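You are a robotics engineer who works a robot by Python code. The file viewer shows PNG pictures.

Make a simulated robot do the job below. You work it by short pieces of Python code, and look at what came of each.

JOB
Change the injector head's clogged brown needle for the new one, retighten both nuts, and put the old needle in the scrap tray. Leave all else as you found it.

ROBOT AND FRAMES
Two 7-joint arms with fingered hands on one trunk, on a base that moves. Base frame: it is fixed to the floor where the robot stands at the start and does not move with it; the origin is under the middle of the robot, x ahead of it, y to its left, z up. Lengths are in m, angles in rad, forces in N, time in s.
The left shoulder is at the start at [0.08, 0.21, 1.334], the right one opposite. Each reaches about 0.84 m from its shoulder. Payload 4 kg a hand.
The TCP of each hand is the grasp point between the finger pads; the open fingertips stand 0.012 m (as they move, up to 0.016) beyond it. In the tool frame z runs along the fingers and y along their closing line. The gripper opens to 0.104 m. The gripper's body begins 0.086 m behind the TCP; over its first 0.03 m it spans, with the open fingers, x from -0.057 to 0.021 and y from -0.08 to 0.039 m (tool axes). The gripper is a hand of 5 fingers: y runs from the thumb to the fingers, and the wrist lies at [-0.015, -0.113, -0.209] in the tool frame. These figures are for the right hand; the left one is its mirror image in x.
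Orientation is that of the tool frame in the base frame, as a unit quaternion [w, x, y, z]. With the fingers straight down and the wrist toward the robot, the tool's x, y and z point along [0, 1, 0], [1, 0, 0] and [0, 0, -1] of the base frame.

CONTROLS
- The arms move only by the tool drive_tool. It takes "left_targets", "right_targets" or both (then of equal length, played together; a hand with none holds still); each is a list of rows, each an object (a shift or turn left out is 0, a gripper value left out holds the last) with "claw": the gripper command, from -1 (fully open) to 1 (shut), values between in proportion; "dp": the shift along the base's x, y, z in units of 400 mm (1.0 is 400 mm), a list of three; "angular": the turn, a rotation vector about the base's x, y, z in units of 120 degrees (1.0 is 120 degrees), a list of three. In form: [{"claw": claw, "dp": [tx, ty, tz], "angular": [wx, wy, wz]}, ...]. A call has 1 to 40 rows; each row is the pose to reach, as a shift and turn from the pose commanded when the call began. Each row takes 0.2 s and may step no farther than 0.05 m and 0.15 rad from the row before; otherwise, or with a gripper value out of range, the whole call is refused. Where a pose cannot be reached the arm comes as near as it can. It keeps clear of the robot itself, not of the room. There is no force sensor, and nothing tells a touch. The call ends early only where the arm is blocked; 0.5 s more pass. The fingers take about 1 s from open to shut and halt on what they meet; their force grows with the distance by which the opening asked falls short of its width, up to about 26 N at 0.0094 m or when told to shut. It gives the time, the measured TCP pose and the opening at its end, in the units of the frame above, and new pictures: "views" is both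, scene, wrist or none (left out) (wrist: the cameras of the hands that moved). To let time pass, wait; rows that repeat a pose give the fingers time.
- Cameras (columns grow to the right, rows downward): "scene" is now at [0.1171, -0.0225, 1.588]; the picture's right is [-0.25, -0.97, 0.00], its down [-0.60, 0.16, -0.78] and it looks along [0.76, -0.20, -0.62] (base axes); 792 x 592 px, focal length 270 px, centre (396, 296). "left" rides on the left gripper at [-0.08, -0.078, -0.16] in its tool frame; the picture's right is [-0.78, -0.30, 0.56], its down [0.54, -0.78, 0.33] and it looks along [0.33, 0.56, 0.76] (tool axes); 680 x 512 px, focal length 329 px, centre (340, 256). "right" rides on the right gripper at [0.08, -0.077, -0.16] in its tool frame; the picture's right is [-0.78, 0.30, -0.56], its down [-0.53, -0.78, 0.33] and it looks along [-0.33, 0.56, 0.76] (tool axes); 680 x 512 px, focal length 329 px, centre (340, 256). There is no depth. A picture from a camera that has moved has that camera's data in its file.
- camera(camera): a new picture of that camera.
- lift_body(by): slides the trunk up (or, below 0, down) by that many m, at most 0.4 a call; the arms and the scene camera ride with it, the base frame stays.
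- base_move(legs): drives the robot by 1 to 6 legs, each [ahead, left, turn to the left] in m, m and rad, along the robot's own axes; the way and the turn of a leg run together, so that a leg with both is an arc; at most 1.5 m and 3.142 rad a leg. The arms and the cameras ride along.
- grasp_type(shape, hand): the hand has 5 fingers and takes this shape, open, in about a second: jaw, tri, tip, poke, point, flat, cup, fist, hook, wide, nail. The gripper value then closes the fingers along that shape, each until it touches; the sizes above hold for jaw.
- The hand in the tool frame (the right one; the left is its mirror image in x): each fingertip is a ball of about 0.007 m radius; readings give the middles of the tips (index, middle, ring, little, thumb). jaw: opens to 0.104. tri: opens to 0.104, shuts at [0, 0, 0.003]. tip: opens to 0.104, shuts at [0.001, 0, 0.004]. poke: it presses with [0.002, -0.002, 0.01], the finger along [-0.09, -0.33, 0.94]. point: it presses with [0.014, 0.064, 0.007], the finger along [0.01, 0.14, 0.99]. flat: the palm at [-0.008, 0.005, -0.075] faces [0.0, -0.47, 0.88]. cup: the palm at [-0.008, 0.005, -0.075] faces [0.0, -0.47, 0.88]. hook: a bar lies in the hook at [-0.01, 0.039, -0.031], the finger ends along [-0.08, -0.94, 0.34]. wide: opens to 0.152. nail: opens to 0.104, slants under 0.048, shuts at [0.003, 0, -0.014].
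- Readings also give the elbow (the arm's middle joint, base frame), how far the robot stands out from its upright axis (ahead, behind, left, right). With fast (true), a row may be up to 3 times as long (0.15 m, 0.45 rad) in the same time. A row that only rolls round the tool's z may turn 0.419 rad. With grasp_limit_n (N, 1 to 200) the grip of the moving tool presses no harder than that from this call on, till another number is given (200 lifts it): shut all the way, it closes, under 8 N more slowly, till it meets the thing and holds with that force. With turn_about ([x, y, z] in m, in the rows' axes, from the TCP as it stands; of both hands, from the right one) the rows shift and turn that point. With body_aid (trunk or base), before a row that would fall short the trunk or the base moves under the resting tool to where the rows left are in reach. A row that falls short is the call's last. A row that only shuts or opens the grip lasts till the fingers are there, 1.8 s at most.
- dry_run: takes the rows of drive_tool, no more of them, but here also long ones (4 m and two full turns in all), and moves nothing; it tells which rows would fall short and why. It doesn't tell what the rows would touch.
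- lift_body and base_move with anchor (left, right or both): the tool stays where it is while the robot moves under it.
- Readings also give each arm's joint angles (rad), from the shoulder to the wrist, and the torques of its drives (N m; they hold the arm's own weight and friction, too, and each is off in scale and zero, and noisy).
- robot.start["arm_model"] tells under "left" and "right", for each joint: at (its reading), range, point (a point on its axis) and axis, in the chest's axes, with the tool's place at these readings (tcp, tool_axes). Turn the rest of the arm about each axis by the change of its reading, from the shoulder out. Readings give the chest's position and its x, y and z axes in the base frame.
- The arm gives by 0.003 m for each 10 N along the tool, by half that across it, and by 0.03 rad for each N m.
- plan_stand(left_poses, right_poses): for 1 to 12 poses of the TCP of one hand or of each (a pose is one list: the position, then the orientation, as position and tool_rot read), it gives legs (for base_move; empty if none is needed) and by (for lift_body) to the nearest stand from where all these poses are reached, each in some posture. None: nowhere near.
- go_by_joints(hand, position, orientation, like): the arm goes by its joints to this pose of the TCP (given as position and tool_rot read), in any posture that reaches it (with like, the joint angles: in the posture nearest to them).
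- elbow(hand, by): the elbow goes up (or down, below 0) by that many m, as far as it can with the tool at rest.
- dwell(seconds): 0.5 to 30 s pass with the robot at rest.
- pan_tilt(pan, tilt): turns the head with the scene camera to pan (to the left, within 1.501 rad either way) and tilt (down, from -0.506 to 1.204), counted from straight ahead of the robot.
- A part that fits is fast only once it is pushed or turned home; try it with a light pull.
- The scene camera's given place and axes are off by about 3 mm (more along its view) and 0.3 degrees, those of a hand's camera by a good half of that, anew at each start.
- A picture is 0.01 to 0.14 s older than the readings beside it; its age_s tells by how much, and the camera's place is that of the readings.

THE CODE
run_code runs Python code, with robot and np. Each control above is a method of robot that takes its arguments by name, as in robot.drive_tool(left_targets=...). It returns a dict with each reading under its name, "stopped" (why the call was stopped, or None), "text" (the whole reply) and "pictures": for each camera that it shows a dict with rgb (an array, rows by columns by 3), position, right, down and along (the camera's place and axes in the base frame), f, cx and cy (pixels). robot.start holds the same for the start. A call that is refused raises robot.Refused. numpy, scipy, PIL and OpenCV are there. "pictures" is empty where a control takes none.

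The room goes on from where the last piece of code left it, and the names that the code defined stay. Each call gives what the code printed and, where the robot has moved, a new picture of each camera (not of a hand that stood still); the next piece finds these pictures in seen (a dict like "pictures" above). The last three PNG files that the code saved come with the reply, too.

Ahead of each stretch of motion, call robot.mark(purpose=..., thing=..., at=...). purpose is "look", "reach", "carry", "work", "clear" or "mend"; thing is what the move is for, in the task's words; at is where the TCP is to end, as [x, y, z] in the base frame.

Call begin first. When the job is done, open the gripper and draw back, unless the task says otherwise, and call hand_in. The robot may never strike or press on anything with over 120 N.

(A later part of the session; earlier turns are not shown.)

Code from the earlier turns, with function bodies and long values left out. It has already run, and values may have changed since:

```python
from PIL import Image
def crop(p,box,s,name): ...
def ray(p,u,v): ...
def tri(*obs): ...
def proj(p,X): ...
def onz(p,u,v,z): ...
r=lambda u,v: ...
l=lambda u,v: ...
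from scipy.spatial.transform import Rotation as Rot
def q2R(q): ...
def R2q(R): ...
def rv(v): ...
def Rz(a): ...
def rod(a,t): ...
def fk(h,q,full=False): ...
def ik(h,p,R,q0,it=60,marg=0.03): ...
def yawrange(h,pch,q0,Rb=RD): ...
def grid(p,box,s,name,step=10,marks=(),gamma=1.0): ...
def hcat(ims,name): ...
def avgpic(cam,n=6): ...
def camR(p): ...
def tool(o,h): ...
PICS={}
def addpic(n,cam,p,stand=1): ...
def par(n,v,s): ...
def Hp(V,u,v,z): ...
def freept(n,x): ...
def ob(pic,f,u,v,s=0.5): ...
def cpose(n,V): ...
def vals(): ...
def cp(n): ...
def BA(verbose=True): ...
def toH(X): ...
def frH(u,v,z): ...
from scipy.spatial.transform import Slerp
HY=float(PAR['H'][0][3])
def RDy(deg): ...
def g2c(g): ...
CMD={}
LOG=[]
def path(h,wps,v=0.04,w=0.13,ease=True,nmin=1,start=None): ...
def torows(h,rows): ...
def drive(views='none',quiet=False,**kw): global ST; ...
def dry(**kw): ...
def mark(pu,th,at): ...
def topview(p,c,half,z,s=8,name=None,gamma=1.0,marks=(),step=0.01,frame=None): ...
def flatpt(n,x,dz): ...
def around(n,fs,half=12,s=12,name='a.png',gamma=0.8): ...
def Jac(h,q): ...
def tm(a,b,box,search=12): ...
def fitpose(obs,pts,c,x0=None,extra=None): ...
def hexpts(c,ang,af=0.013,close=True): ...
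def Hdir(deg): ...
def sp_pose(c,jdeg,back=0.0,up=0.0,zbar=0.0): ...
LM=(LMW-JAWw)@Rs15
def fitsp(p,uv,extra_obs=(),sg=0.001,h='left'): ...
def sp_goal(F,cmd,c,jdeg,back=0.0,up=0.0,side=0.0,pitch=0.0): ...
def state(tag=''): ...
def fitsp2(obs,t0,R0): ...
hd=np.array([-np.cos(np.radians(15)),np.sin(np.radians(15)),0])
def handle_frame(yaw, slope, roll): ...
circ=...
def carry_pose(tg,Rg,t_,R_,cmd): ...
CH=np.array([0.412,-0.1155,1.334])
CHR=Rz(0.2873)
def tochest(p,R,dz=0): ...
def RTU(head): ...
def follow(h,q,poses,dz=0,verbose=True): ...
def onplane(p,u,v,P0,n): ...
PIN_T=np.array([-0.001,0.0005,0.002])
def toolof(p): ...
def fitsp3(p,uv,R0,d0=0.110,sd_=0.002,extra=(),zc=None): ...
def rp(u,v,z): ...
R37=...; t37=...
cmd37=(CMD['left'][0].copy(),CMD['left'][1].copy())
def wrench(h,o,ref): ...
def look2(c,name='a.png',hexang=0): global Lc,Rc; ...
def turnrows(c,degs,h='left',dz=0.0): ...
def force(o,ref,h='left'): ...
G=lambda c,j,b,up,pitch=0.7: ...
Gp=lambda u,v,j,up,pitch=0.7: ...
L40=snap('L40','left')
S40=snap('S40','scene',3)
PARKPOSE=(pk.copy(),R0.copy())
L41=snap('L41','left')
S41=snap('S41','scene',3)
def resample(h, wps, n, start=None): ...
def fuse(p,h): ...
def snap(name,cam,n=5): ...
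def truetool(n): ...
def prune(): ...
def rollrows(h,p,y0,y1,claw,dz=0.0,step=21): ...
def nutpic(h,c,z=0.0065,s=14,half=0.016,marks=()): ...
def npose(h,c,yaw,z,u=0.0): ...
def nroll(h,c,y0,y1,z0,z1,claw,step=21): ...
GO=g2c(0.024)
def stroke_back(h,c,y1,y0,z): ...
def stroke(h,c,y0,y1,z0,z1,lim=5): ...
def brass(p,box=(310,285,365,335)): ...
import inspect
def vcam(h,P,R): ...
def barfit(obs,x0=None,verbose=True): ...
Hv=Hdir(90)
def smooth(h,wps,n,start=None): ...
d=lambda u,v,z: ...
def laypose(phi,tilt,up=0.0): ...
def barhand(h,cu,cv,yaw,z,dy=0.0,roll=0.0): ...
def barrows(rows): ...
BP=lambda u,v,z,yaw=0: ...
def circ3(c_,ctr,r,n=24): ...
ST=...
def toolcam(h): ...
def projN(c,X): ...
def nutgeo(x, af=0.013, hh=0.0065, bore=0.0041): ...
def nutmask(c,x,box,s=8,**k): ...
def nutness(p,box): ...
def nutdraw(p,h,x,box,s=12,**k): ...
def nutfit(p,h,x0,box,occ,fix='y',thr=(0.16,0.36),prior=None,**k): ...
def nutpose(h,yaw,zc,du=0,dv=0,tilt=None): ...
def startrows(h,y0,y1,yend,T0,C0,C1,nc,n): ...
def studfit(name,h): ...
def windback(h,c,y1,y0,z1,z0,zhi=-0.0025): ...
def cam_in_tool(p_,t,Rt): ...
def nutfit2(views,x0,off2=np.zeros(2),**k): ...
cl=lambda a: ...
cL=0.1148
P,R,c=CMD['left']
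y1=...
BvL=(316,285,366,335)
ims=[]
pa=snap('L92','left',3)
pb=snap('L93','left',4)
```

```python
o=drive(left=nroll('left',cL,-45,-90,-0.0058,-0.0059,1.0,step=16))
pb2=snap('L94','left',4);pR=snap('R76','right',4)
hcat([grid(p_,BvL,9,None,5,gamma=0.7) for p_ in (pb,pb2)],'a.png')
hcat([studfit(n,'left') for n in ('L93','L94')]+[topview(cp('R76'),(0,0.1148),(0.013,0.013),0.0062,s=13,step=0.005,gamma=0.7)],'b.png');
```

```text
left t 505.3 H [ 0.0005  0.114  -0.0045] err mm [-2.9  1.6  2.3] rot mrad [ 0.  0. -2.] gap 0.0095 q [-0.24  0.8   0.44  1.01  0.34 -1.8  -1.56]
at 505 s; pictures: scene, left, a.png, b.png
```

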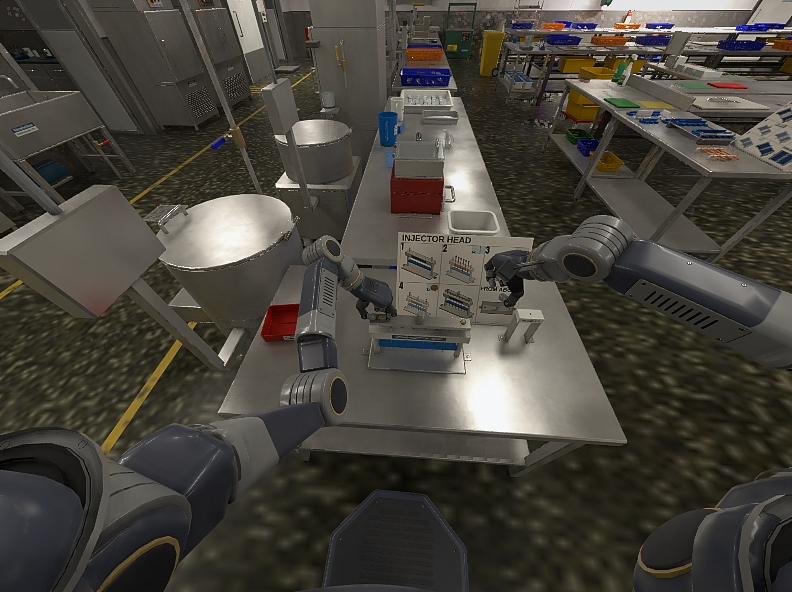

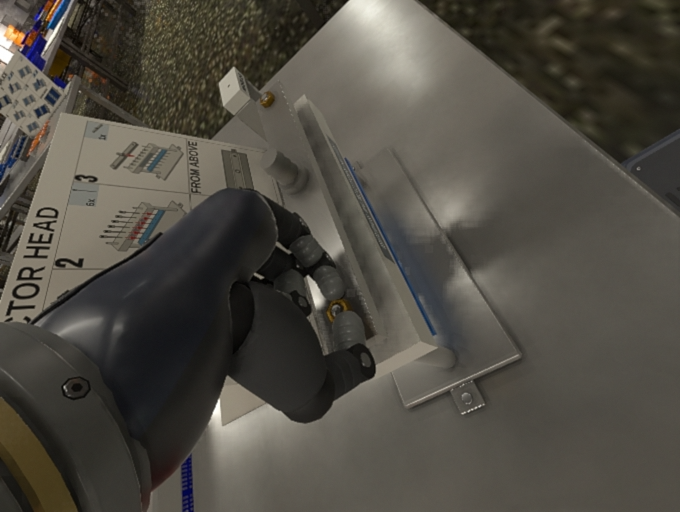

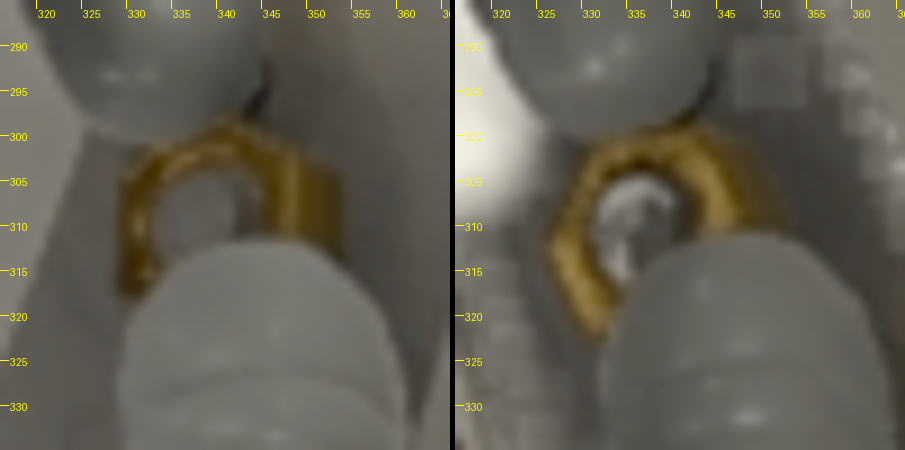

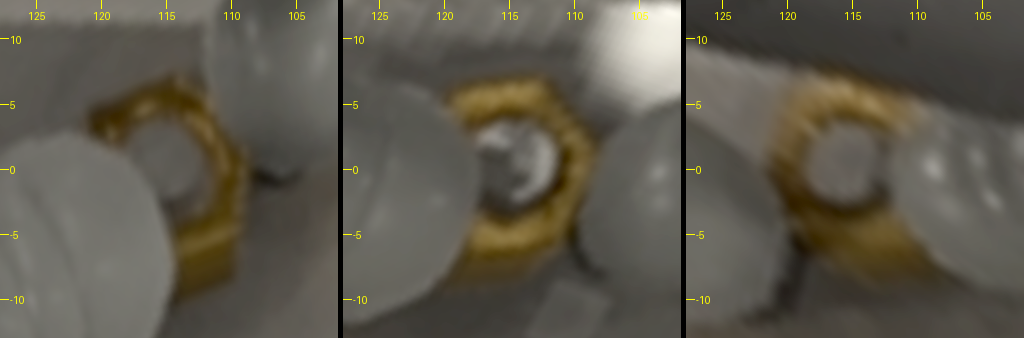

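```python
print(LM)
print(toH(PARKPOSE[0]),(Rz(-HY)@PARKPOSE[1]).round(3))
print(toH(t37),(Rz(-HY)@R37).round(3),cmd37)
for k,(h,tt,P_,R_,t_,Rt_,g,qq,tq) in enumerate(LOG):
    if h=='left' and 95<tt<200: print(k,tt,toH(P_).round(4),(Rz(-HY)@R_)[:,2].round(2),(Rz(-HY)@(t_-P_)*1e3).round(1),g,qq.round(2),tq)
```

```text
[[ 0.01    0.0074  0.0047]
 [ 0.0102 -0.007   0.0047]
 [-0.0357  0.0057  0.0045]
 [-0.004   0.0065  0.0055]
 [-0.0041 -0.007   0.0055]
 [-0.013   0.0098  0.0045]
 [-0.015  -0.009   0.0038]]
[-0.2396  0.2984 -0.1784] [[-0.947 -0.049  0.318]
 [-0.322  0.082 -0.943]
 [ 0.02  -0.995 -0.094]]
[-0.0191  0.1156  0.0005] [[ 1.     0.016  0.009]
 [-0.016  1.    -0.012]
 [-0.009  0.011  1.   ]] (array([0.7809, 0.1159, 0.9858]), array([[-0.9394, -0.054 ,  0.3385],
       [-0.3423,  0.0921, -0.9351],
       [ 0.0193, -0.9943, -0.105 ]]))
39 95.2 [-0.1111  0.1255  0.0033] [ 0.21 -0.97 -0.09] [-1.9  0.8  2. ] 0.0056 [ 0.15  0.14  0.12  1.66  0.83 -1.76  1.73] [-0.76  6.99  0.52  5.19  1.02  0.43  0.01]
40 96.1 [-0.1116  0.1119  0.0033] [ 0.33 -0.94 -0.09] [-2.4  1.1  2.1] 0.0056 [ 0.11  0.05  0.1   1.75  0.82 -1.64  1.85] [-0.15  6.11  0.65  5.6   1.01  0.33  0.03]
41 97.4 [-0.1075  0.0849  0.0033] [ 0.55 -0.83 -0.09] [-1.6 -1.1  1.3] 0.0054 [ 0.02 -0.1   0.    1.88  0.7  -1.33  2.14] [0.51 4.88 1.32 6.16 0.49 1.24 0.08]
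42 101.1 [-0.1297 -0.0872  0.0053] [ 0.06 -0.99 -0.09] [-4.3 -0.9  1.8] 0.0054 [-0.22  0.23 -0.21  1.56  0.78 -1.38  2.1 ] [0.37 9.3  2.09 6.01 0.4  1.42 0.1 ]
43 103.3 [-0.1272 -0.0872  0.0042] [ 0.06 -0.99 -0.09] [-0.8  0.2  0.4] 0.0054 [-0.22  0.24 -0.2   1.54  0.78 -1.38  2.1 ] [-0.07  6.92  0.81  6.05  0.81  0.42  0.  ]
44 104.8 [-0.1092 -0.0881  0.0039] [ 0.06 -0.99 -0.09] [-1.1  0.3 -0.5] 0.0054 [-0.22  0.3  -0.2   1.48  0.79 -1.37  2.08] [-0.29  8.72  1.14  6.2   0.8   0.61  0.01]
45 105.7 [-0.1115 -0.1007  0.0039] [ 0.17 -0.98 -0.09] [-0.8  0.9  1.3] 0.0054 [-0.27  0.25 -0.21  1.53  0.72 -1.27  2.22] [0.27 8.76 2.06 6.33 0.61 1.03 0.02]
46 106.3 [-0.112  -0.1056  0.0039] [ 0.22 -0.97 -0.09] [-0.4  1.3  0.8] 0.0054 [-0.29  0.23 -0.22  1.56  0.68 -1.23  2.28] [ 0.28  8.95  1.06  5.93  0.7   0.89 -0.05]
47 106.9 [-0.1123 -0.1105  0.0039] [ 0.26 -0.96 -0.09] [-1.1  0.7  1.3] 0.0054 [-0.31  0.22 -0.23  1.57  0.64 -1.18  2.35] [0.16 7.47 1.44 6.57 0.61 0.76 0.  ]
48 107.4 [-0.1123 -0.1164  0.0039] [ 0.31 -0.95 -0.09] [-0.5  1.2  0.4] 0.0054 [-0.34  0.21 -0.24  1.58  0.58 -1.14  2.44] [-0.16  7.54  1.25  5.99  0.55  0.77 -0.1 ]
49 108.3 [-0.1119 -0.1242  0.0039] [ 0.37 -0.92 -0.09] [-1.5  0.4  1.1] 0.0054 [-0.38  0.2  -0.25  1.59  0.51 -1.08  2.55] [0.19 7.87 1.64 6.77 0.42 0.98 0.03]
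50 109.2 [-0.1094 -0.1397  0.0039] [ 0.5  -0.86 -0.09] [-2.  -0.4  0.2] 0.0054 [-0.47  0.21 -0.28  1.59  0.32 -1.    2.83] [ 0.67  8.81  1.71  6.21 -0.01  1.07 -0.05]
51 114.9 [-0.2396  0.2984 -0.1656] [ 0.32 -0.94 -0.09] [-1.5  0.7  0.3] 0.0055 [ 0.11  0.09  1.02  1.17  0.49 -1.83  0.79] [ 0.13  3.08  0.02  4.91  0.71 -0.68 -0.12]
52 118.1 [-0.2396  0.2984 -0.1784] [ 0.32 -0.94 -0.09] [-1.7  1.2  0.6] 0.0335 [ 0.14  0.11  1.02  1.11  0.46 -1.79  0.76] [-0.29  3.79  0.17  4.39  0.56 -0.71 -0.08]
53 126.7 [-0.0598  0.2703  0.0596] [ 0.  0. -1.] [-1.8  1.5  2. ] 0.0285 [ 0.85  0.48 -0.71  1.87  0.56 -1.58 -0.24] [-0.42  7.36  2.53  4.78  0.11  0.74  0.  ]
at 505 s; pictures: none, as the robot has not moved
```

```python
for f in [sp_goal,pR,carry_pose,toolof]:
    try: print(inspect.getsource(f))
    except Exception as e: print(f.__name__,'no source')
print(PIN_T,hd,circ.shape)
for k,(h,tt,P_,R_,t_,Rt_,g,qq,tq) in enumerate(LOG):
    if h=='left' and 70<tt<95.1: print(k,tt,toH(P_).round(4),(Rz(-HY)@R_)[:,2].round(2),(Rz(-HY)@(t_-P_)*1e3).round(1),g,qq.round(2),tq)
Image.fromarray(PICS['L37'][1]['rgb']).save('a.png')
try:
    Image.fromarray(L41['rgb']).save('b.png');Image.fromarray(S41['rgb']).save('c.png')
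except Exception as e: print(e)
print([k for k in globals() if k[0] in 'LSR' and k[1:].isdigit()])
```

```text
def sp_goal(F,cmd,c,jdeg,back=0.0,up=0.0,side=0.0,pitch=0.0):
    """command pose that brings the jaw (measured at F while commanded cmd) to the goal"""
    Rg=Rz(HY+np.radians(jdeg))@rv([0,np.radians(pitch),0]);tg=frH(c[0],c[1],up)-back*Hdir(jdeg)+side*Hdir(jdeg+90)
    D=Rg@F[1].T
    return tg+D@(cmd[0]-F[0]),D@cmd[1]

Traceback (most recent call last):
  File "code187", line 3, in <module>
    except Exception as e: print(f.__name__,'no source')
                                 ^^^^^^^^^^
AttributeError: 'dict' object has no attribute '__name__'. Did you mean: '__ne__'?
at 505 s; pictures: none, as the robot has not moved
```

```python
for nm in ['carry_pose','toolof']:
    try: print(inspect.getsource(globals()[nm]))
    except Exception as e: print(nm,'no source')
print(PIN_T,hd,np.shape(circ))
for k,(h,tt,P_,R_,t_,Rt_,g,qq,tq) in enumerate(LOG):
    if h=='left' and 70<tt<95.1: print(k,tt,toH(P_).round(4),(Rz(-HY)@R_)[:,2].round(2),(Rz(-HY)@(t_-P_)*1e3).round(1),g,qq.round(2),tq)
Image.fromarray(PICS['L37'][1]['rgb']).save('a.png')
try:
    Image.fromarray(L41['rgb']).save('b.png');Image.fromarray(S41['rgb']).save('c.png')
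except Exception as e: print(e)
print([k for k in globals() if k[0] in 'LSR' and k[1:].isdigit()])
```

```text
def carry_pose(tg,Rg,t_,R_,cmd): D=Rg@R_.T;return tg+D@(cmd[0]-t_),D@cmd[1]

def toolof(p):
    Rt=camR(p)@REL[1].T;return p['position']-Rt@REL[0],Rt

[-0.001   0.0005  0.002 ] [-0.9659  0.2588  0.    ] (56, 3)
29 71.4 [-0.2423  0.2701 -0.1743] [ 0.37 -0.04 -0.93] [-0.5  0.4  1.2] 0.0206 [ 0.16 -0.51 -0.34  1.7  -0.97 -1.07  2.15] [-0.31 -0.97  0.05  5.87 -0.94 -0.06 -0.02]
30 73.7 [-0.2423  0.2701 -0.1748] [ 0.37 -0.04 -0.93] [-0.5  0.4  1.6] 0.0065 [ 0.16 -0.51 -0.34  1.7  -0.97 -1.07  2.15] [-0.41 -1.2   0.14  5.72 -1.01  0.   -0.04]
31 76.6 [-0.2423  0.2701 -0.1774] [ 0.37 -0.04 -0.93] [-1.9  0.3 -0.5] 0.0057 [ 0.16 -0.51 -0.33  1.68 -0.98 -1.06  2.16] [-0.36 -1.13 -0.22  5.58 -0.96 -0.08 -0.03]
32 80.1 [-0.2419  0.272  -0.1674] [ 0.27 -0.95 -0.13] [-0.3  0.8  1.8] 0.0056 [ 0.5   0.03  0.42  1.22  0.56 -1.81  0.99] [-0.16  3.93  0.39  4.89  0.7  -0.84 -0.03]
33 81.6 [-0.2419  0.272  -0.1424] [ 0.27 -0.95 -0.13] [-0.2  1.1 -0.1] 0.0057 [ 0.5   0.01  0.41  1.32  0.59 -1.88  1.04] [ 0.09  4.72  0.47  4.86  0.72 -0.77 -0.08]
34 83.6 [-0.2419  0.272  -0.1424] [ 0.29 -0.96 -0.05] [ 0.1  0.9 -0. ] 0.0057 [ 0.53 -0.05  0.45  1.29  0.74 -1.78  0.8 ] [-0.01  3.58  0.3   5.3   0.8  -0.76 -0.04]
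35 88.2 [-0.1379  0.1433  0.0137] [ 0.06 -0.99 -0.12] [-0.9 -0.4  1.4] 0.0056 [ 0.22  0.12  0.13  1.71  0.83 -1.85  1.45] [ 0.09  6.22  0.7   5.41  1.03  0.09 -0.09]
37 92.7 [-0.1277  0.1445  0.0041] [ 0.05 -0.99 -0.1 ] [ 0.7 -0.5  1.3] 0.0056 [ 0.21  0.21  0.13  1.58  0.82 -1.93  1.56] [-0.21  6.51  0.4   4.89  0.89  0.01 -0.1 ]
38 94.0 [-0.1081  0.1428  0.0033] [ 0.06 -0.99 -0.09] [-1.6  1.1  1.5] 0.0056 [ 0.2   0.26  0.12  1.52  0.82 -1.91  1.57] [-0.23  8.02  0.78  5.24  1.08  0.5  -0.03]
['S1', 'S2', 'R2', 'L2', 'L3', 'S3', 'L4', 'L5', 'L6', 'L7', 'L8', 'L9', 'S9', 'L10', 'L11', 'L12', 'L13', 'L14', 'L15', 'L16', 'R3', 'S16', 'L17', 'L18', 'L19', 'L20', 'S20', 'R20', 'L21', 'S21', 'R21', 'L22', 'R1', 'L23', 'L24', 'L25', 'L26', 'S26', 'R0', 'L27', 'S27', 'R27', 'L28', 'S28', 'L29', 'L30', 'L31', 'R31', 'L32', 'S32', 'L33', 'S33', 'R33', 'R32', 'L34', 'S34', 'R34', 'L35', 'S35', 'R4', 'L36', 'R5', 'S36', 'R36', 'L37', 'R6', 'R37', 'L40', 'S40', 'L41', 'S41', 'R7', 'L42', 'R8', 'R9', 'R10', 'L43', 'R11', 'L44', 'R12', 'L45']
at 505 s; pictures: a.png, b.png, c.png
```

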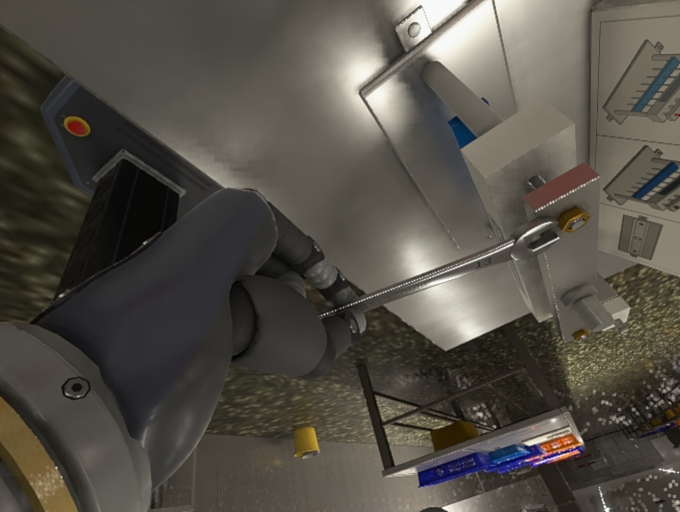

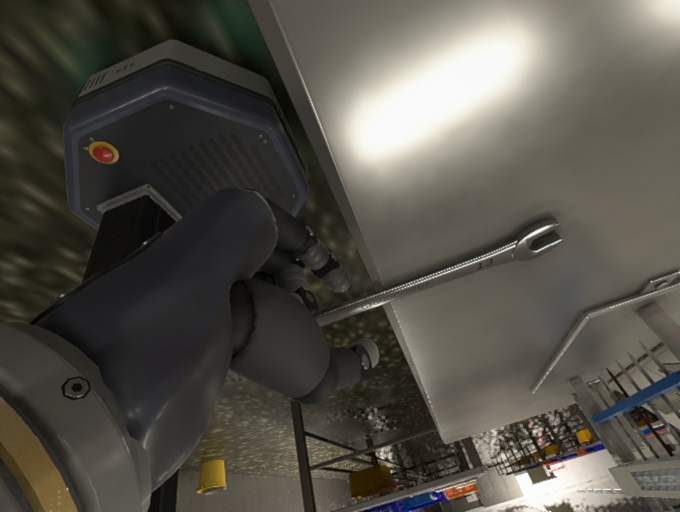

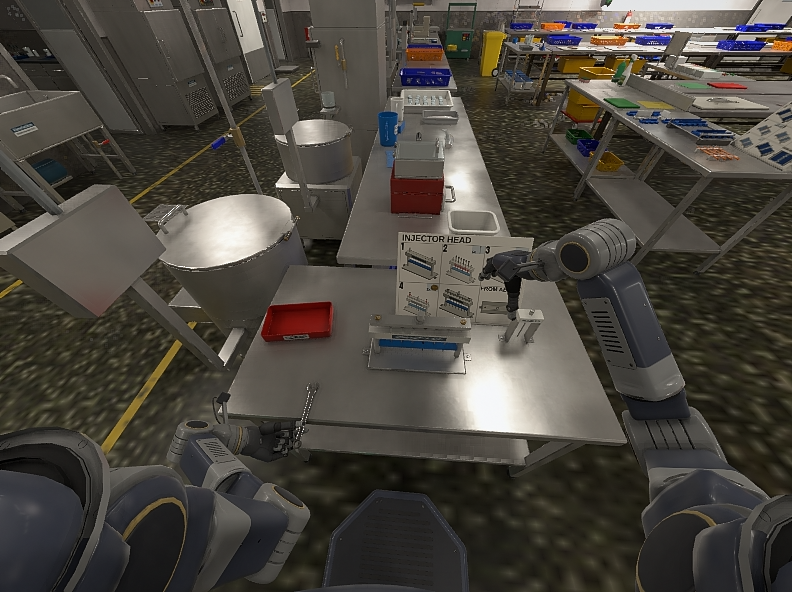

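```python
P,R,c=CMD['left'];q0=np.array(ST['left_joint angles'])
W1=(P+[0,0,0.035]+0.004*Hv,RDy(-78))
PRE=(PARKPOSE[0]-0.045*PARKPOSE[1][:,2],PARKPOSE[1])
sl=Slerp([0,1],Rot.from_matrix(np.array([W1[1],PRE[1]])));print(np.degrees(Rot.from_matrix(PRE[1]@W1[1].T).magnitude()))
HP=np.array([[0,0.035,0.01],[0,-0.035,0.01],[0.058,0.041,-0.06],[-0.024,0.045,-0.06],[0.058,0.041,-0.13],[-0.024,0.041,-0.13],[0,-0.075,-0.07],[-0.105,-0.078,-0.16],[0.015,-0.113,-0.209]])
def clear(rows):
    for p_,R_,c_ in rows:
        X=np.array([toH(p_+R_@h_) for h_ in HP]);over=(X[:,0]>-0.222)&(X[:,1]<0.55)
        print(toH(p_).round(3),'low over bench',(X[over,2].min()+0.181).round(3) if over.any() else None,'min v',X[:,1].min().round(3))
wps=[(frH(-0.045,0.19,0.045),sl(0.22).as_matrix(),g2c(0.07)),(frH(-0.15,0.29,0.0),sl(0.55).as_matrix(),g2c(0.05)),(frH(-0.245,0.345,-0.10),sl(0.86).as_matrix(),g2c(0.036)),(PRE[0]+[0,0,0.012],sl(0.985).as_matrix(),None),(*PRE,g2c(0.034))]
rl=smooth('left',wps,30,start=(*W1,-1.0))
clear(rl[::2])
out=follow('left',q0,[W1]+[(r_[0],r_[1]) for r_ in rl[::3]]+[PARKPOSE])
print(max(Rot.from_matrix(a[1]@b[1].T).magnitude() for a,b in zip(rl,rl[1:])))
dry(left=[(*W1,GO)]+rl)
```

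```text
174.22940272202396
[0.003 0.118 0.029] low over bench 0.2 min v 0.069
[-0.002  0.126  0.033] low over bench 0.203 min v 0.078
[-0.011  0.143  0.038] low over bench 0.209 min v 0.095
[-0.026  0.166  0.043] low over bench 0.212 min v 0.114
[-0.048  0.194  0.045] low over bench 0.212 min v 0.137
[-0.074  0.223  0.039] low over bench 0.203 min v 0.163
[-0.104  0.252  0.026] low over bench 0.187 min v 0.194
[-0.134  0.278  0.01 ] low over bench 0.167 min v 0.227
[-0.163  0.299 -0.008] low over bench 0.146 min v 0.26
[-0.197  0.319 -0.033] low over bench 0.118 min v 0.295
[-0.227  0.336 -0.064] low over bench 0.145 min v 0.323
[-0.245  0.345 -0.098] low over bench None min v 0.335
[-0.251  0.343 -0.128] low over bench 0.13 min v 0.334
[-0.254  0.341 -0.153] low over bench 0.113 min v 0.33
[-0.254  0.341 -0.171] low over bench 0.1 min v 0.329
[0.003 0.116 0.028] [-0.28  0.78  0.48  1.17  0.31 -1.8  -1.35] 0.0 elbow [ 0.27  0.15 -0.22]
[0.003 0.118 0.029] [-0.28  0.78  0.48  1.18  0.32 -1.8  -1.36] 0.0 elbow [ 0.27  0.15 -0.22]
[-0.006  0.134  0.035] [-0.26  0.74  0.46  1.28  0.34 -1.85 -1.49] 0.0 elbow [ 0.26  0.15 -0.23]
[-0.026  0.166  0.043] [-0.21  0.64  0.43  1.46  0.41 -1.93 -1.76] 0.0 elbow [ 0.24  0.17 -0.25]
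[-0.061  0.208  0.043] [ 0.01  0.46  0.26  1.67  0.59 -1.98 -2.13] 0.0 elbow [ 0.19  0.21 -0.28]
[-0.104  0.252  0.026] [ 0.37  0.26  0.05  1.82  0.74 -1.98 -2.63] 0.0001 elbow [ 0.13  0.23 -0.29]
[-0.148  0.289  0.001] [ 1.84  0.71 -1.68  1.84  1.38 -1.41 -2.97] 0.0001 elbow [ 0.01  0.4  -0.23]
[-0.197  0.319 -0.033] [ 1.48  1.55 -2.54  2.01  1.51 -0.15 -2.97] 0.0752 elbow [0.09 0.51 0.01]
[-0.238  0.342 -0.081] [ 1.64  1.37 -2.54  1.96  0.91 -0.22 -2.97] 0.1355 elbow [ 0.05  0.51 -0.04]
[-0.251  0.343 -0.128] [ 1.58  1.26 -2.54  1.83  0.57 -0.17 -2.97] 0.1806 elbow [ 0.06  0.5  -0.08]
[-0.254  0.341 -0.163] [ 1.61  1.08 -2.53  1.08 -0.49  0.89 -2.36] 0.0001 elbow [ 0.05  0.48 -0.13]
[-0.24   0.298 -0.178] [ 1.56  1.02 -2.53  1.1  -0.51  0.79 -2.36] 0.0 elbow [ 0.07  0.47 -0.14]
0.1361640355000207
left hand would fall short: row 18, 19, 20, 21, 22, 23, 24, 25, 26, 27, 28, 29, 30, 31 (row 18: joint 7 at its end (1 is at the shoulder); short by 0.015 m and 0.105 rad; another posture of the arm reaches the last pose; with body_aid the robot looks for a place from which the rows are in reach)
left fingertips at the last pose, as now bent (base frame): [[0.594, 0.28, 0.798], [0.561, 0.307, 0.817], [0.544, 0.303, 0.82], [0.532, 0.3, 0.821], [0.597, 0.28, 0.823]]
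at 505 s; pictures: scene
```

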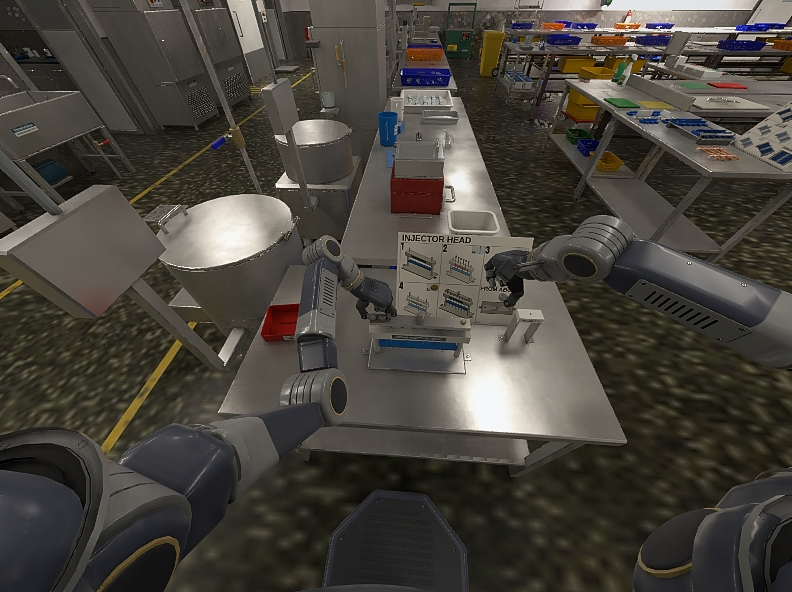

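```python
qa,_=ik('left',*tochest(*W1),q0,100);qb,_=ik('left',*tochest(*PRE),np.array([0.14,0.11,1.02,1.11,0.46,-1.79,0.76]),100);print(qa.round(2),qb.round(2))
def Rj(f): return CHR@fk('left',qa+(qb-qa)*f)[1]
def Pj(f): return CHR@fk('left',qa+(qb-qa)*f)[0]+CH
print([toH(Pj(f)).round(3).tolist() for f in np.linspace(0,1,6)])
wps=[(frH(-0.04,0.17,0.045),Rj(0.2),g2c(0.08)),(frH(-0.11,0.24,0.025),Rj(0.42),g2c(0.06)),(frH(-0.19,0.30,-0.03),Rj(0.64),g2c(0.045)),(frH(-0.245,0.338,-0.11),Rj(0.86),g2c(0.036)),(PRE[0]+[0,0,0.012],Rj(0.985),None),(*PRE,g2c(0.034))]
rl=smooth('left',wps,33,start=(*W1,-1.0))
clear(rl[::2])
out=follow('left',q0,[W1]+[(r_[0],r_[1]) for r_ in rl[::3]]+[PARKPOSE])
print(max(Rot.from_matrix(a[1]@b[1].T).magnitude() for a,b in zip(rl,rl[1:])))
dry(left=[(*W1,GO)]+rl)
```

```text
[-0.28  0.78  0.48  1.17  0.31 -1.8  -1.35] [ 0.37  0.26  1.06  1.02  0.18 -1.88  0.58]
[[0.003, 0.116, 0.028], [-0.037, 0.188, -0.026], [-0.085, 0.243, -0.069], [-0.137, 0.286, -0.106], [-0.193, 0.319, -0.141], [-0.254, 0.341, -0.174]]
[0.003 0.117 0.029] low over bench 0.2 min v 0.068
[-0.001  0.122  0.032] low over bench 0.203 min v 0.073
[-0.008  0.132  0.037] low over bench 0.208 min v 0.084
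[-0.021  0.148  0.042] low over bench 0.212 min v 0.102
[-0.039  0.168  0.045] low over bench 0.213 min v 0.129
[-0.062  0.194  0.042] low over bench 0.208 min v 0.165
[-0.088  0.22   0.033] low over bench 0.196 min v 0.2
[-0.116  0.245  0.022] low over bench 0.182 min v 0.229
[-0.147  0.269  0.005] low over bench 0.16 min v 0.257
[-0.177  0.291 -0.018] low over bench 0.128 min v 0.282
[-0.203  0.309 -0.043] low over bench 0.096 min v 0.297
[-0.226  0.327 -0.073] low over bench 0.076 min v 0.312
[-0.243  0.337 -0.104] low over bench 0.053 min v 0.321
[-0.25   0.34  -0.128] low over bench 0.168 min v 0.324
[-0.253  0.341 -0.148] low over bench 0.135 min v 0.327
[-0.254  0.341 -0.165] low over bench 0.11 min v 0.328
[-0.254  0.341 -0.174] low over bench 0.097 min v 0.328
[0.003 0.116 0.028] [-0.28  0.78  0.48  1.17  0.31 -1.8  -1.35] 0.0 elbow [ 0.27  0.15 -0.22]
[0.003 0.117 0.029] [-0.28  0.78  0.48  1.17  0.31 -1.8  -1.34] 0.0 elbow [ 0.27  0.15 -0.22]
[-0.004  0.127  0.034] [-0.27  0.79  0.51  1.19  0.3  -1.84 -1.24] 0.0 elbow [ 0.27  0.15 -0.22]
[-0.021  0.148  0.042] [-0.25  0.79  0.57  1.24  0.27 -1.91 -1.05] 0.0 elbow [ 0.27  0.15 -0.22]
[-0.05   0.181  0.044] [-0.1   0.7   0.45  1.31  0.39 -1.98 -0.69] 0.0001 elbow [ 0.26  0.18 -0.24]
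[-0.088  0.22   0.033] [ 0.26  0.56  0.1   1.39  0.67 -1.98 -0.28] 0.0 elbow [ 0.22  0.25 -0.26]
[-0.131  0.257  0.015] [ 0.61  0.44 -0.16  1.45  0.81 -1.98  0.03] 0.0 elbow [ 0.17  0.28 -0.28]
[-0.177  0.291 -0.018] [ 0.96  0.33 -0.37  1.46  0.84 -1.98  0.23] 0.0 elbow [ 0.12  0.28 -0.29]
[-0.215  0.318 -0.057] [ 1.2   0.25 -0.42  1.39  0.78 -1.98  0.38] 0.0 elbow [ 0.09  0.27 -0.3 ]
[-0.243  0.337 -0.104] [ 1.3   0.19 -0.35  1.26  0.68 -1.94  0.51] 0.0001 elbow [ 0.08  0.25 -0.3 ]
[-0.252  0.34  -0.138] [ 1.34  0.17 -0.31  1.15  0.64 -1.88  0.67] 0.0 elbow [ 0.08  0.24 -0.3 ]
[-0.254  0.341 -0.165] [ 1.35  0.16 -0.29  1.06  0.63 -1.82  0.77] 0.0 elbow [ 0.08  0.24 -0.3 ]
[-0.24   0.298 -0.178] [ 1.3   0.07 -0.31  1.11  0.65 -1.73  0.85] 0.0 elbow [ 0.07  0.21 -0.3 ]
0.13221388271112583
left hand would fall short: row 29, 30, 31, 32, 33, 34 (row 29: joint 7 at its end (1 is at the shoulder); short by 0.004 m and 2.356 rad; another posture of the arm reaches the last pose; with body_aid the robot looks for a place from which the rows are in reach)
left fingertips at the last pose, as now bent (base frame): [[0.594, 0.28, 0.798], [0.561, 0.307, 0.817], [0.544, 0.303, 0.82], [0.532, 0.3, 0.821], [0.597, 0.28, 0.823]]
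at 505 s; pictures: scene
```

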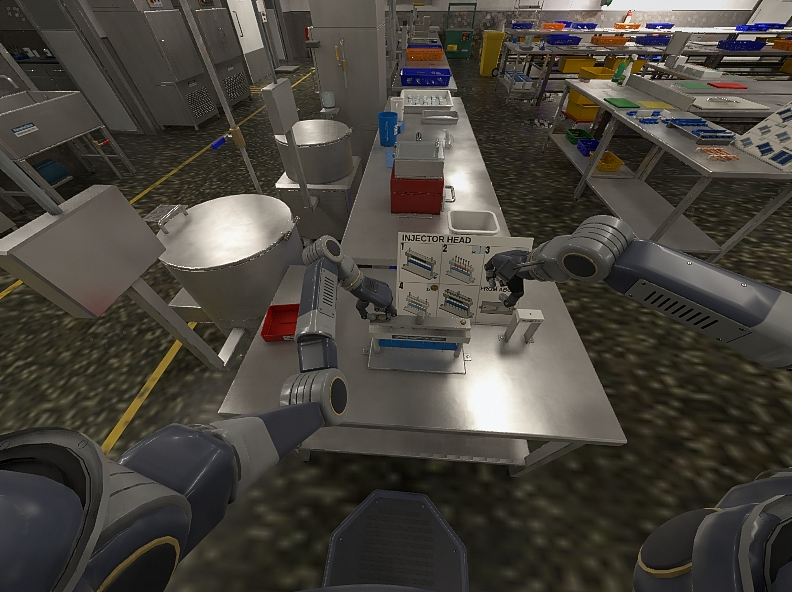

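```python
mark('clear','left nut',frH(-0.045,0.175,0.025))
o=drive(left=[(P+[0,0,0.001],R,GO)],quiet=True)
pl=snap('L95','left',5)
r1=smooth('left',[(P+[0,0,0.018],RDy(-84),GO),(frH(-0.015,0.14,0.027),Rj(0.08),g2c(0.05)),(frH(-0.05,0.185,0.012),Rj(0.22),g2c(0.09))],10)
wps=[(frH(-0.105,0.245,-0.025),Rj(0.44),g2c(0.07)),(frH(-0.185,0.30,-0.07),Rj(0.68),g2c(0.045)),(frH(-0.243,0.337,-0.125),Rj(0.88),g2c(0.036)),(PRE[0]+[0,0,0.010],Rj(0.985),None),(*PRE,g2c(0.034))]
r2=smooth('left',wps,25,start=(r1[-1][0],r1[-1][1],-1.0))
print(max(Rot.from_matrix(a[1]@b[1].T).magnitude() for a,b in zip(r1+r2,(r1+r2)[1:])));clear(r2[::3])
dry(left=r1)
o=drive(left=r1)
mark('reach','spanner',PARKPOSE[0])
ST=robot.grasp_type(shape='tip',hand='left');CMD['left'][2]=-1.0
dry(left=r2)
pR_=snap('R77','right',5)
hcat([studfit('L95','left'),topview(cp('R77'),(0,0.1148),(0.013,0.013),0.0062,s=13,step=0.005,gamma=0.7)],'a.png');
```

```text
0.13599419623988662
[-0.051  0.186  0.011] low over bench 0.179 min v 0.15
[-0.062  0.201  0.003] low over bench 0.169 min v 0.172
[-0.088  0.23  -0.014] low over bench 0.148 min v 0.21
[-0.125  0.261 -0.036] low over bench 0.121 min v 0.248
[-0.169  0.289 -0.059] low over bench 0.084 min v 0.28
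[-0.21   0.317 -0.089] low over bench 0.06 min v 0.302
[-0.243  0.337 -0.125] low over bench 0.027 min v 0.321
[-0.254  0.341 -0.156] low over bench 0.124 min v 0.327
[-0.254  0.341 -0.174] low over bench 0.097 min v 0.328
every row is in reach
left fingertips at the last pose, as now bent (base frame): [[0.86, 0.171, 1.005], [0.86, 0.203, 1.042], [0.866, 0.219, 1.042], [0.871, 0.232, 1.042], [0.827, 0.188, 1.012]]
left t 508.6 H [-0.0525  0.1859  0.0128] err mm [-2.5  0.9  0.8] rot mrad [ 1. -0.  5.] gap 0.0933 q [-0.2   0.69  0.66  1.3   0.26 -1.94 -0.87]
every row is in reach
left fingertips at the last pose, as now bent (base frame): [[0.599, 0.268, 0.752], [0.567, 0.299, 0.817], [0.549, 0.296, 0.821], [0.535, 0.294, 0.823], [0.606, 0.261, 0.867]]
at 513 s; pictures: scene, left, a.png
```

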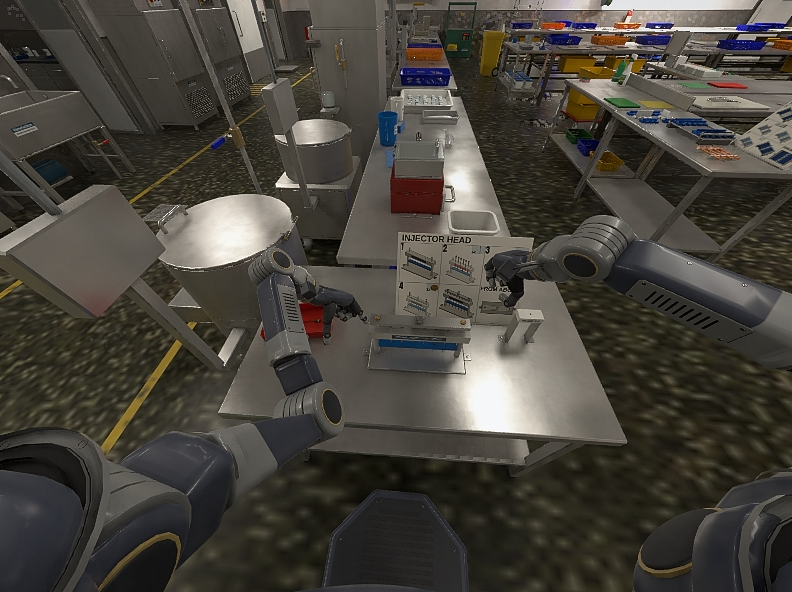

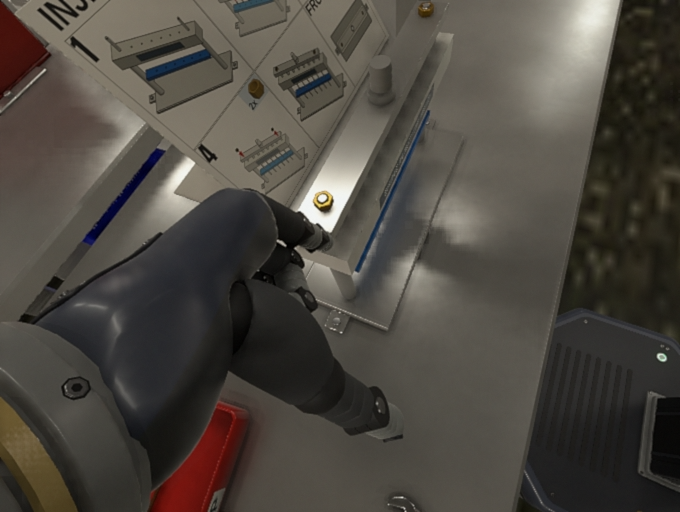

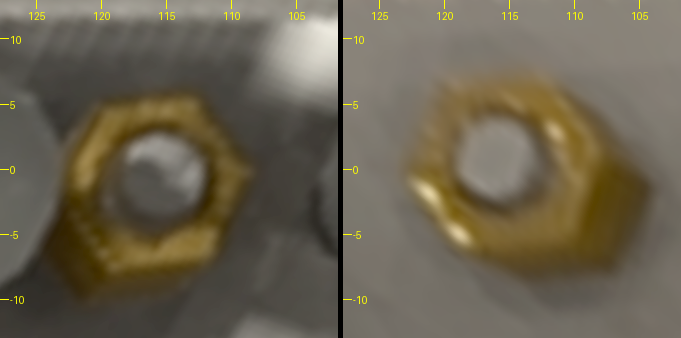

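```python
o=drive(left=r2)
pl=snap('L96','left',4);q=cp('L96')
print(o['left_fingertips'][0],o['left_fingertips'][4])
Image.fromarray(pl['rgb']).resize((1360,1024),Image.BICUBIC).save('a.png')
hcat([topview(cp('L96'),(-0.21,0.298),(0.10,0.03),-0.1785,s=4,step=0.01,gamma=0.7),topview(cp('L49'),(-0.21,0.298),(0.10,0.03),-0.1785,s=4,step=0.01,gamma=0.7),topview(cp('L48'),(-0.21,0.298),(0.10,0.03),-0.1785,s=4,step=0.01,gamma=0.7)],'b.png');
```

```text
left t 520.7 H [-0.2536  0.3419 -0.1729] err mm [0.3 1.1 1.3] rot mrad [ 6. -1.  3.] gap 0.0353 q [ 0.53  0.21  0.8   1.03  0.32 -1.87  0.64]
[0.0004, 0.0236, 0.004] [-0.0005, -0.0251, 0.0027]
at 521 s; pictures: scene, left, a.png, b.png
```

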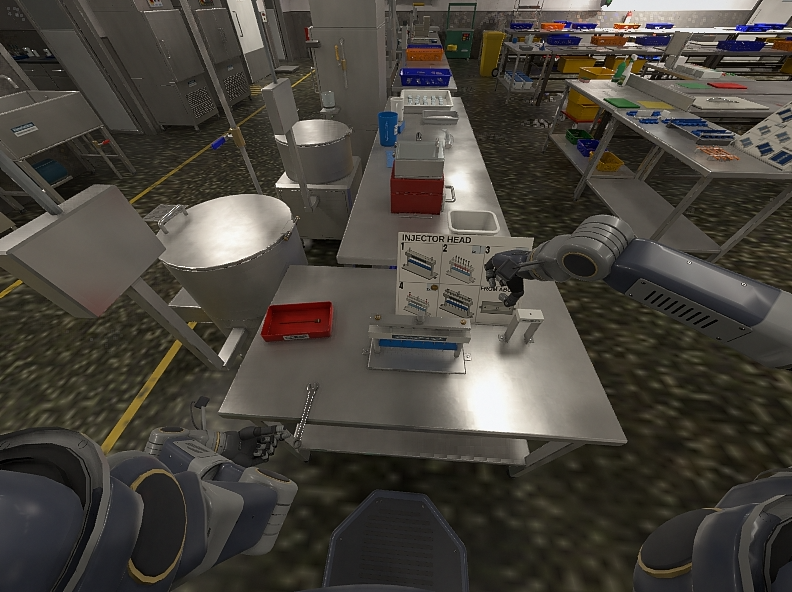

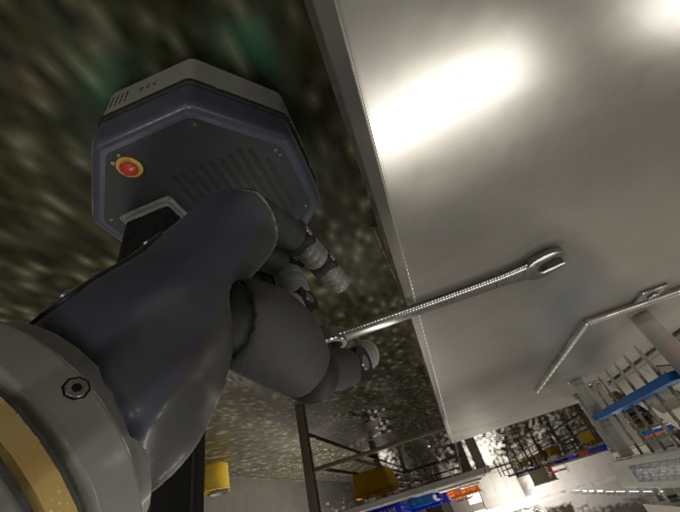

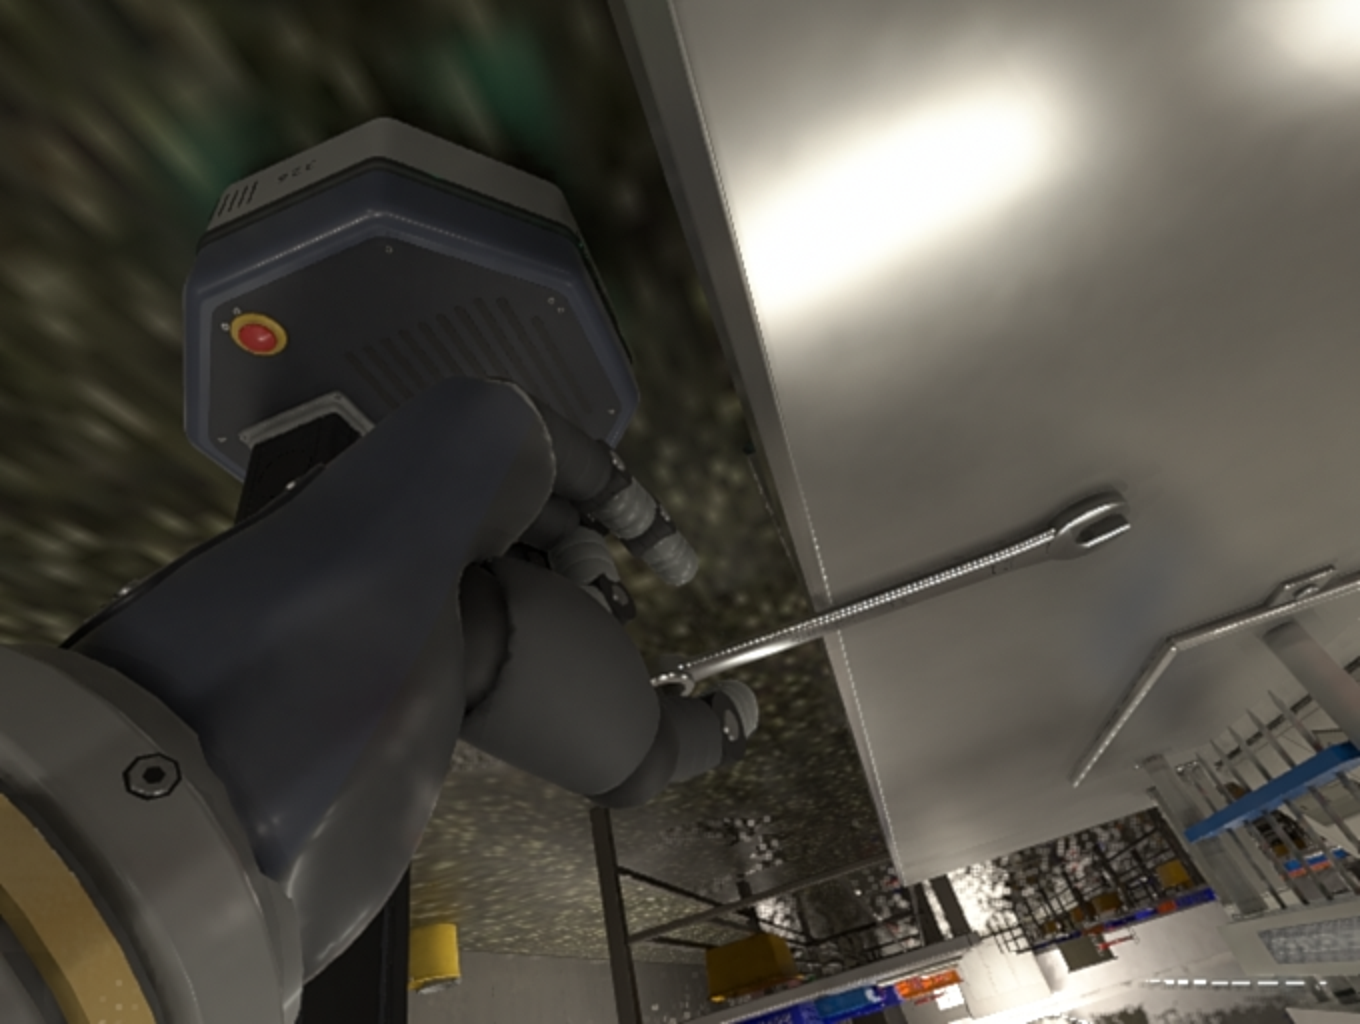

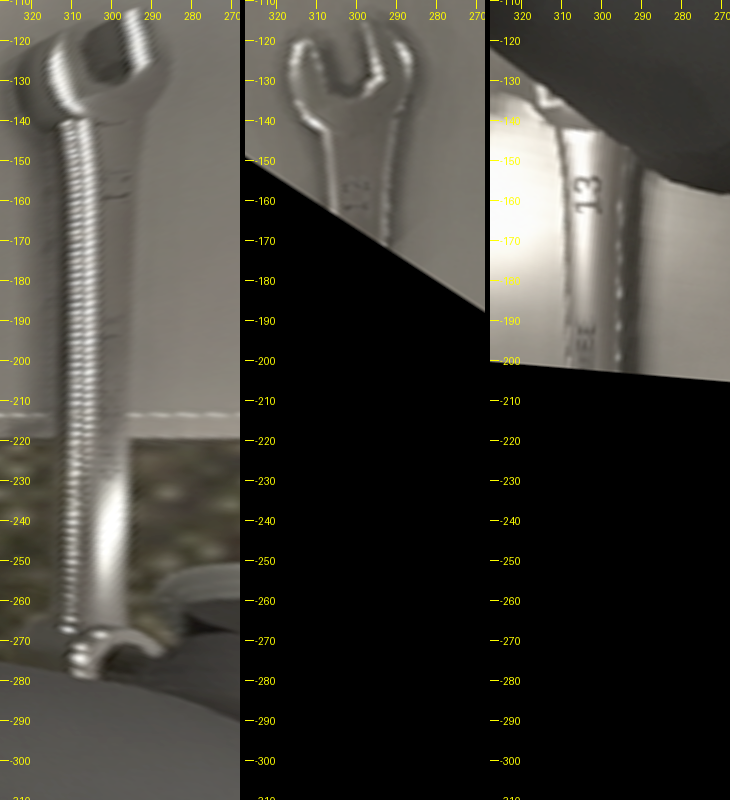

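```python
o=drive(left=smooth('left',[(*PARKPOSE,g2c(0.022))],6))
pl=snap('L97','left',4)
print(o['left_fingertips'][0],o['left_fingertips'][4])
print('jaw',tm(L41,pl,(505,212,570,268),8),'handle',tm(L41,pl,(365,280,400,315),8),'held vs open',tm(L40,L41,(505,212,570,268),8),tm(PICS['L37'][1],L40,(510,222,556,262),8))
hcat([grid(p_,(300,270,400,370),4.4,None,10,gamma=0.7) for p_ in (L40,L41,pl)],'a.png')
t,Rt=truetool('L97');tp=np.array(o['left_fingertips']);print(toH(t+Rt@tp[0]),toH(t+Rt@tp[4]))
ps=snap('S97','scene',6);hcat([grid(p_,(270,405,330,465),8,None,10,gamma=0.7) for p_ in (S40,S41,ps)],'b.png');
```

```text
left t 522.4 H [-0.2427  0.2992 -0.1773] err mm [-3.1  0.9  1.1] rot mrad [ 5. -3.  1.] gap 0.0214 q [ 0.34  0.08  0.76  1.12  0.52 -1.78  0.78]
[-0.0002, 0.0171, 0.0042] [-0.0001, -0.0162, 0.0016]
jaw (array([ 2.94, -3.98]), 0.98) handle (array([ 3.38, -2.7 ]), 0.93) held vs open (array([-5.92,  6.01]), 0.15) (array([ 6.98, -3.07]), 0.22)
[-0.2418  0.2968 -0.1944] [-0.2412  0.2964 -0.161 ]
at 522 s; pictures: scene, left, a.png, b.png
```

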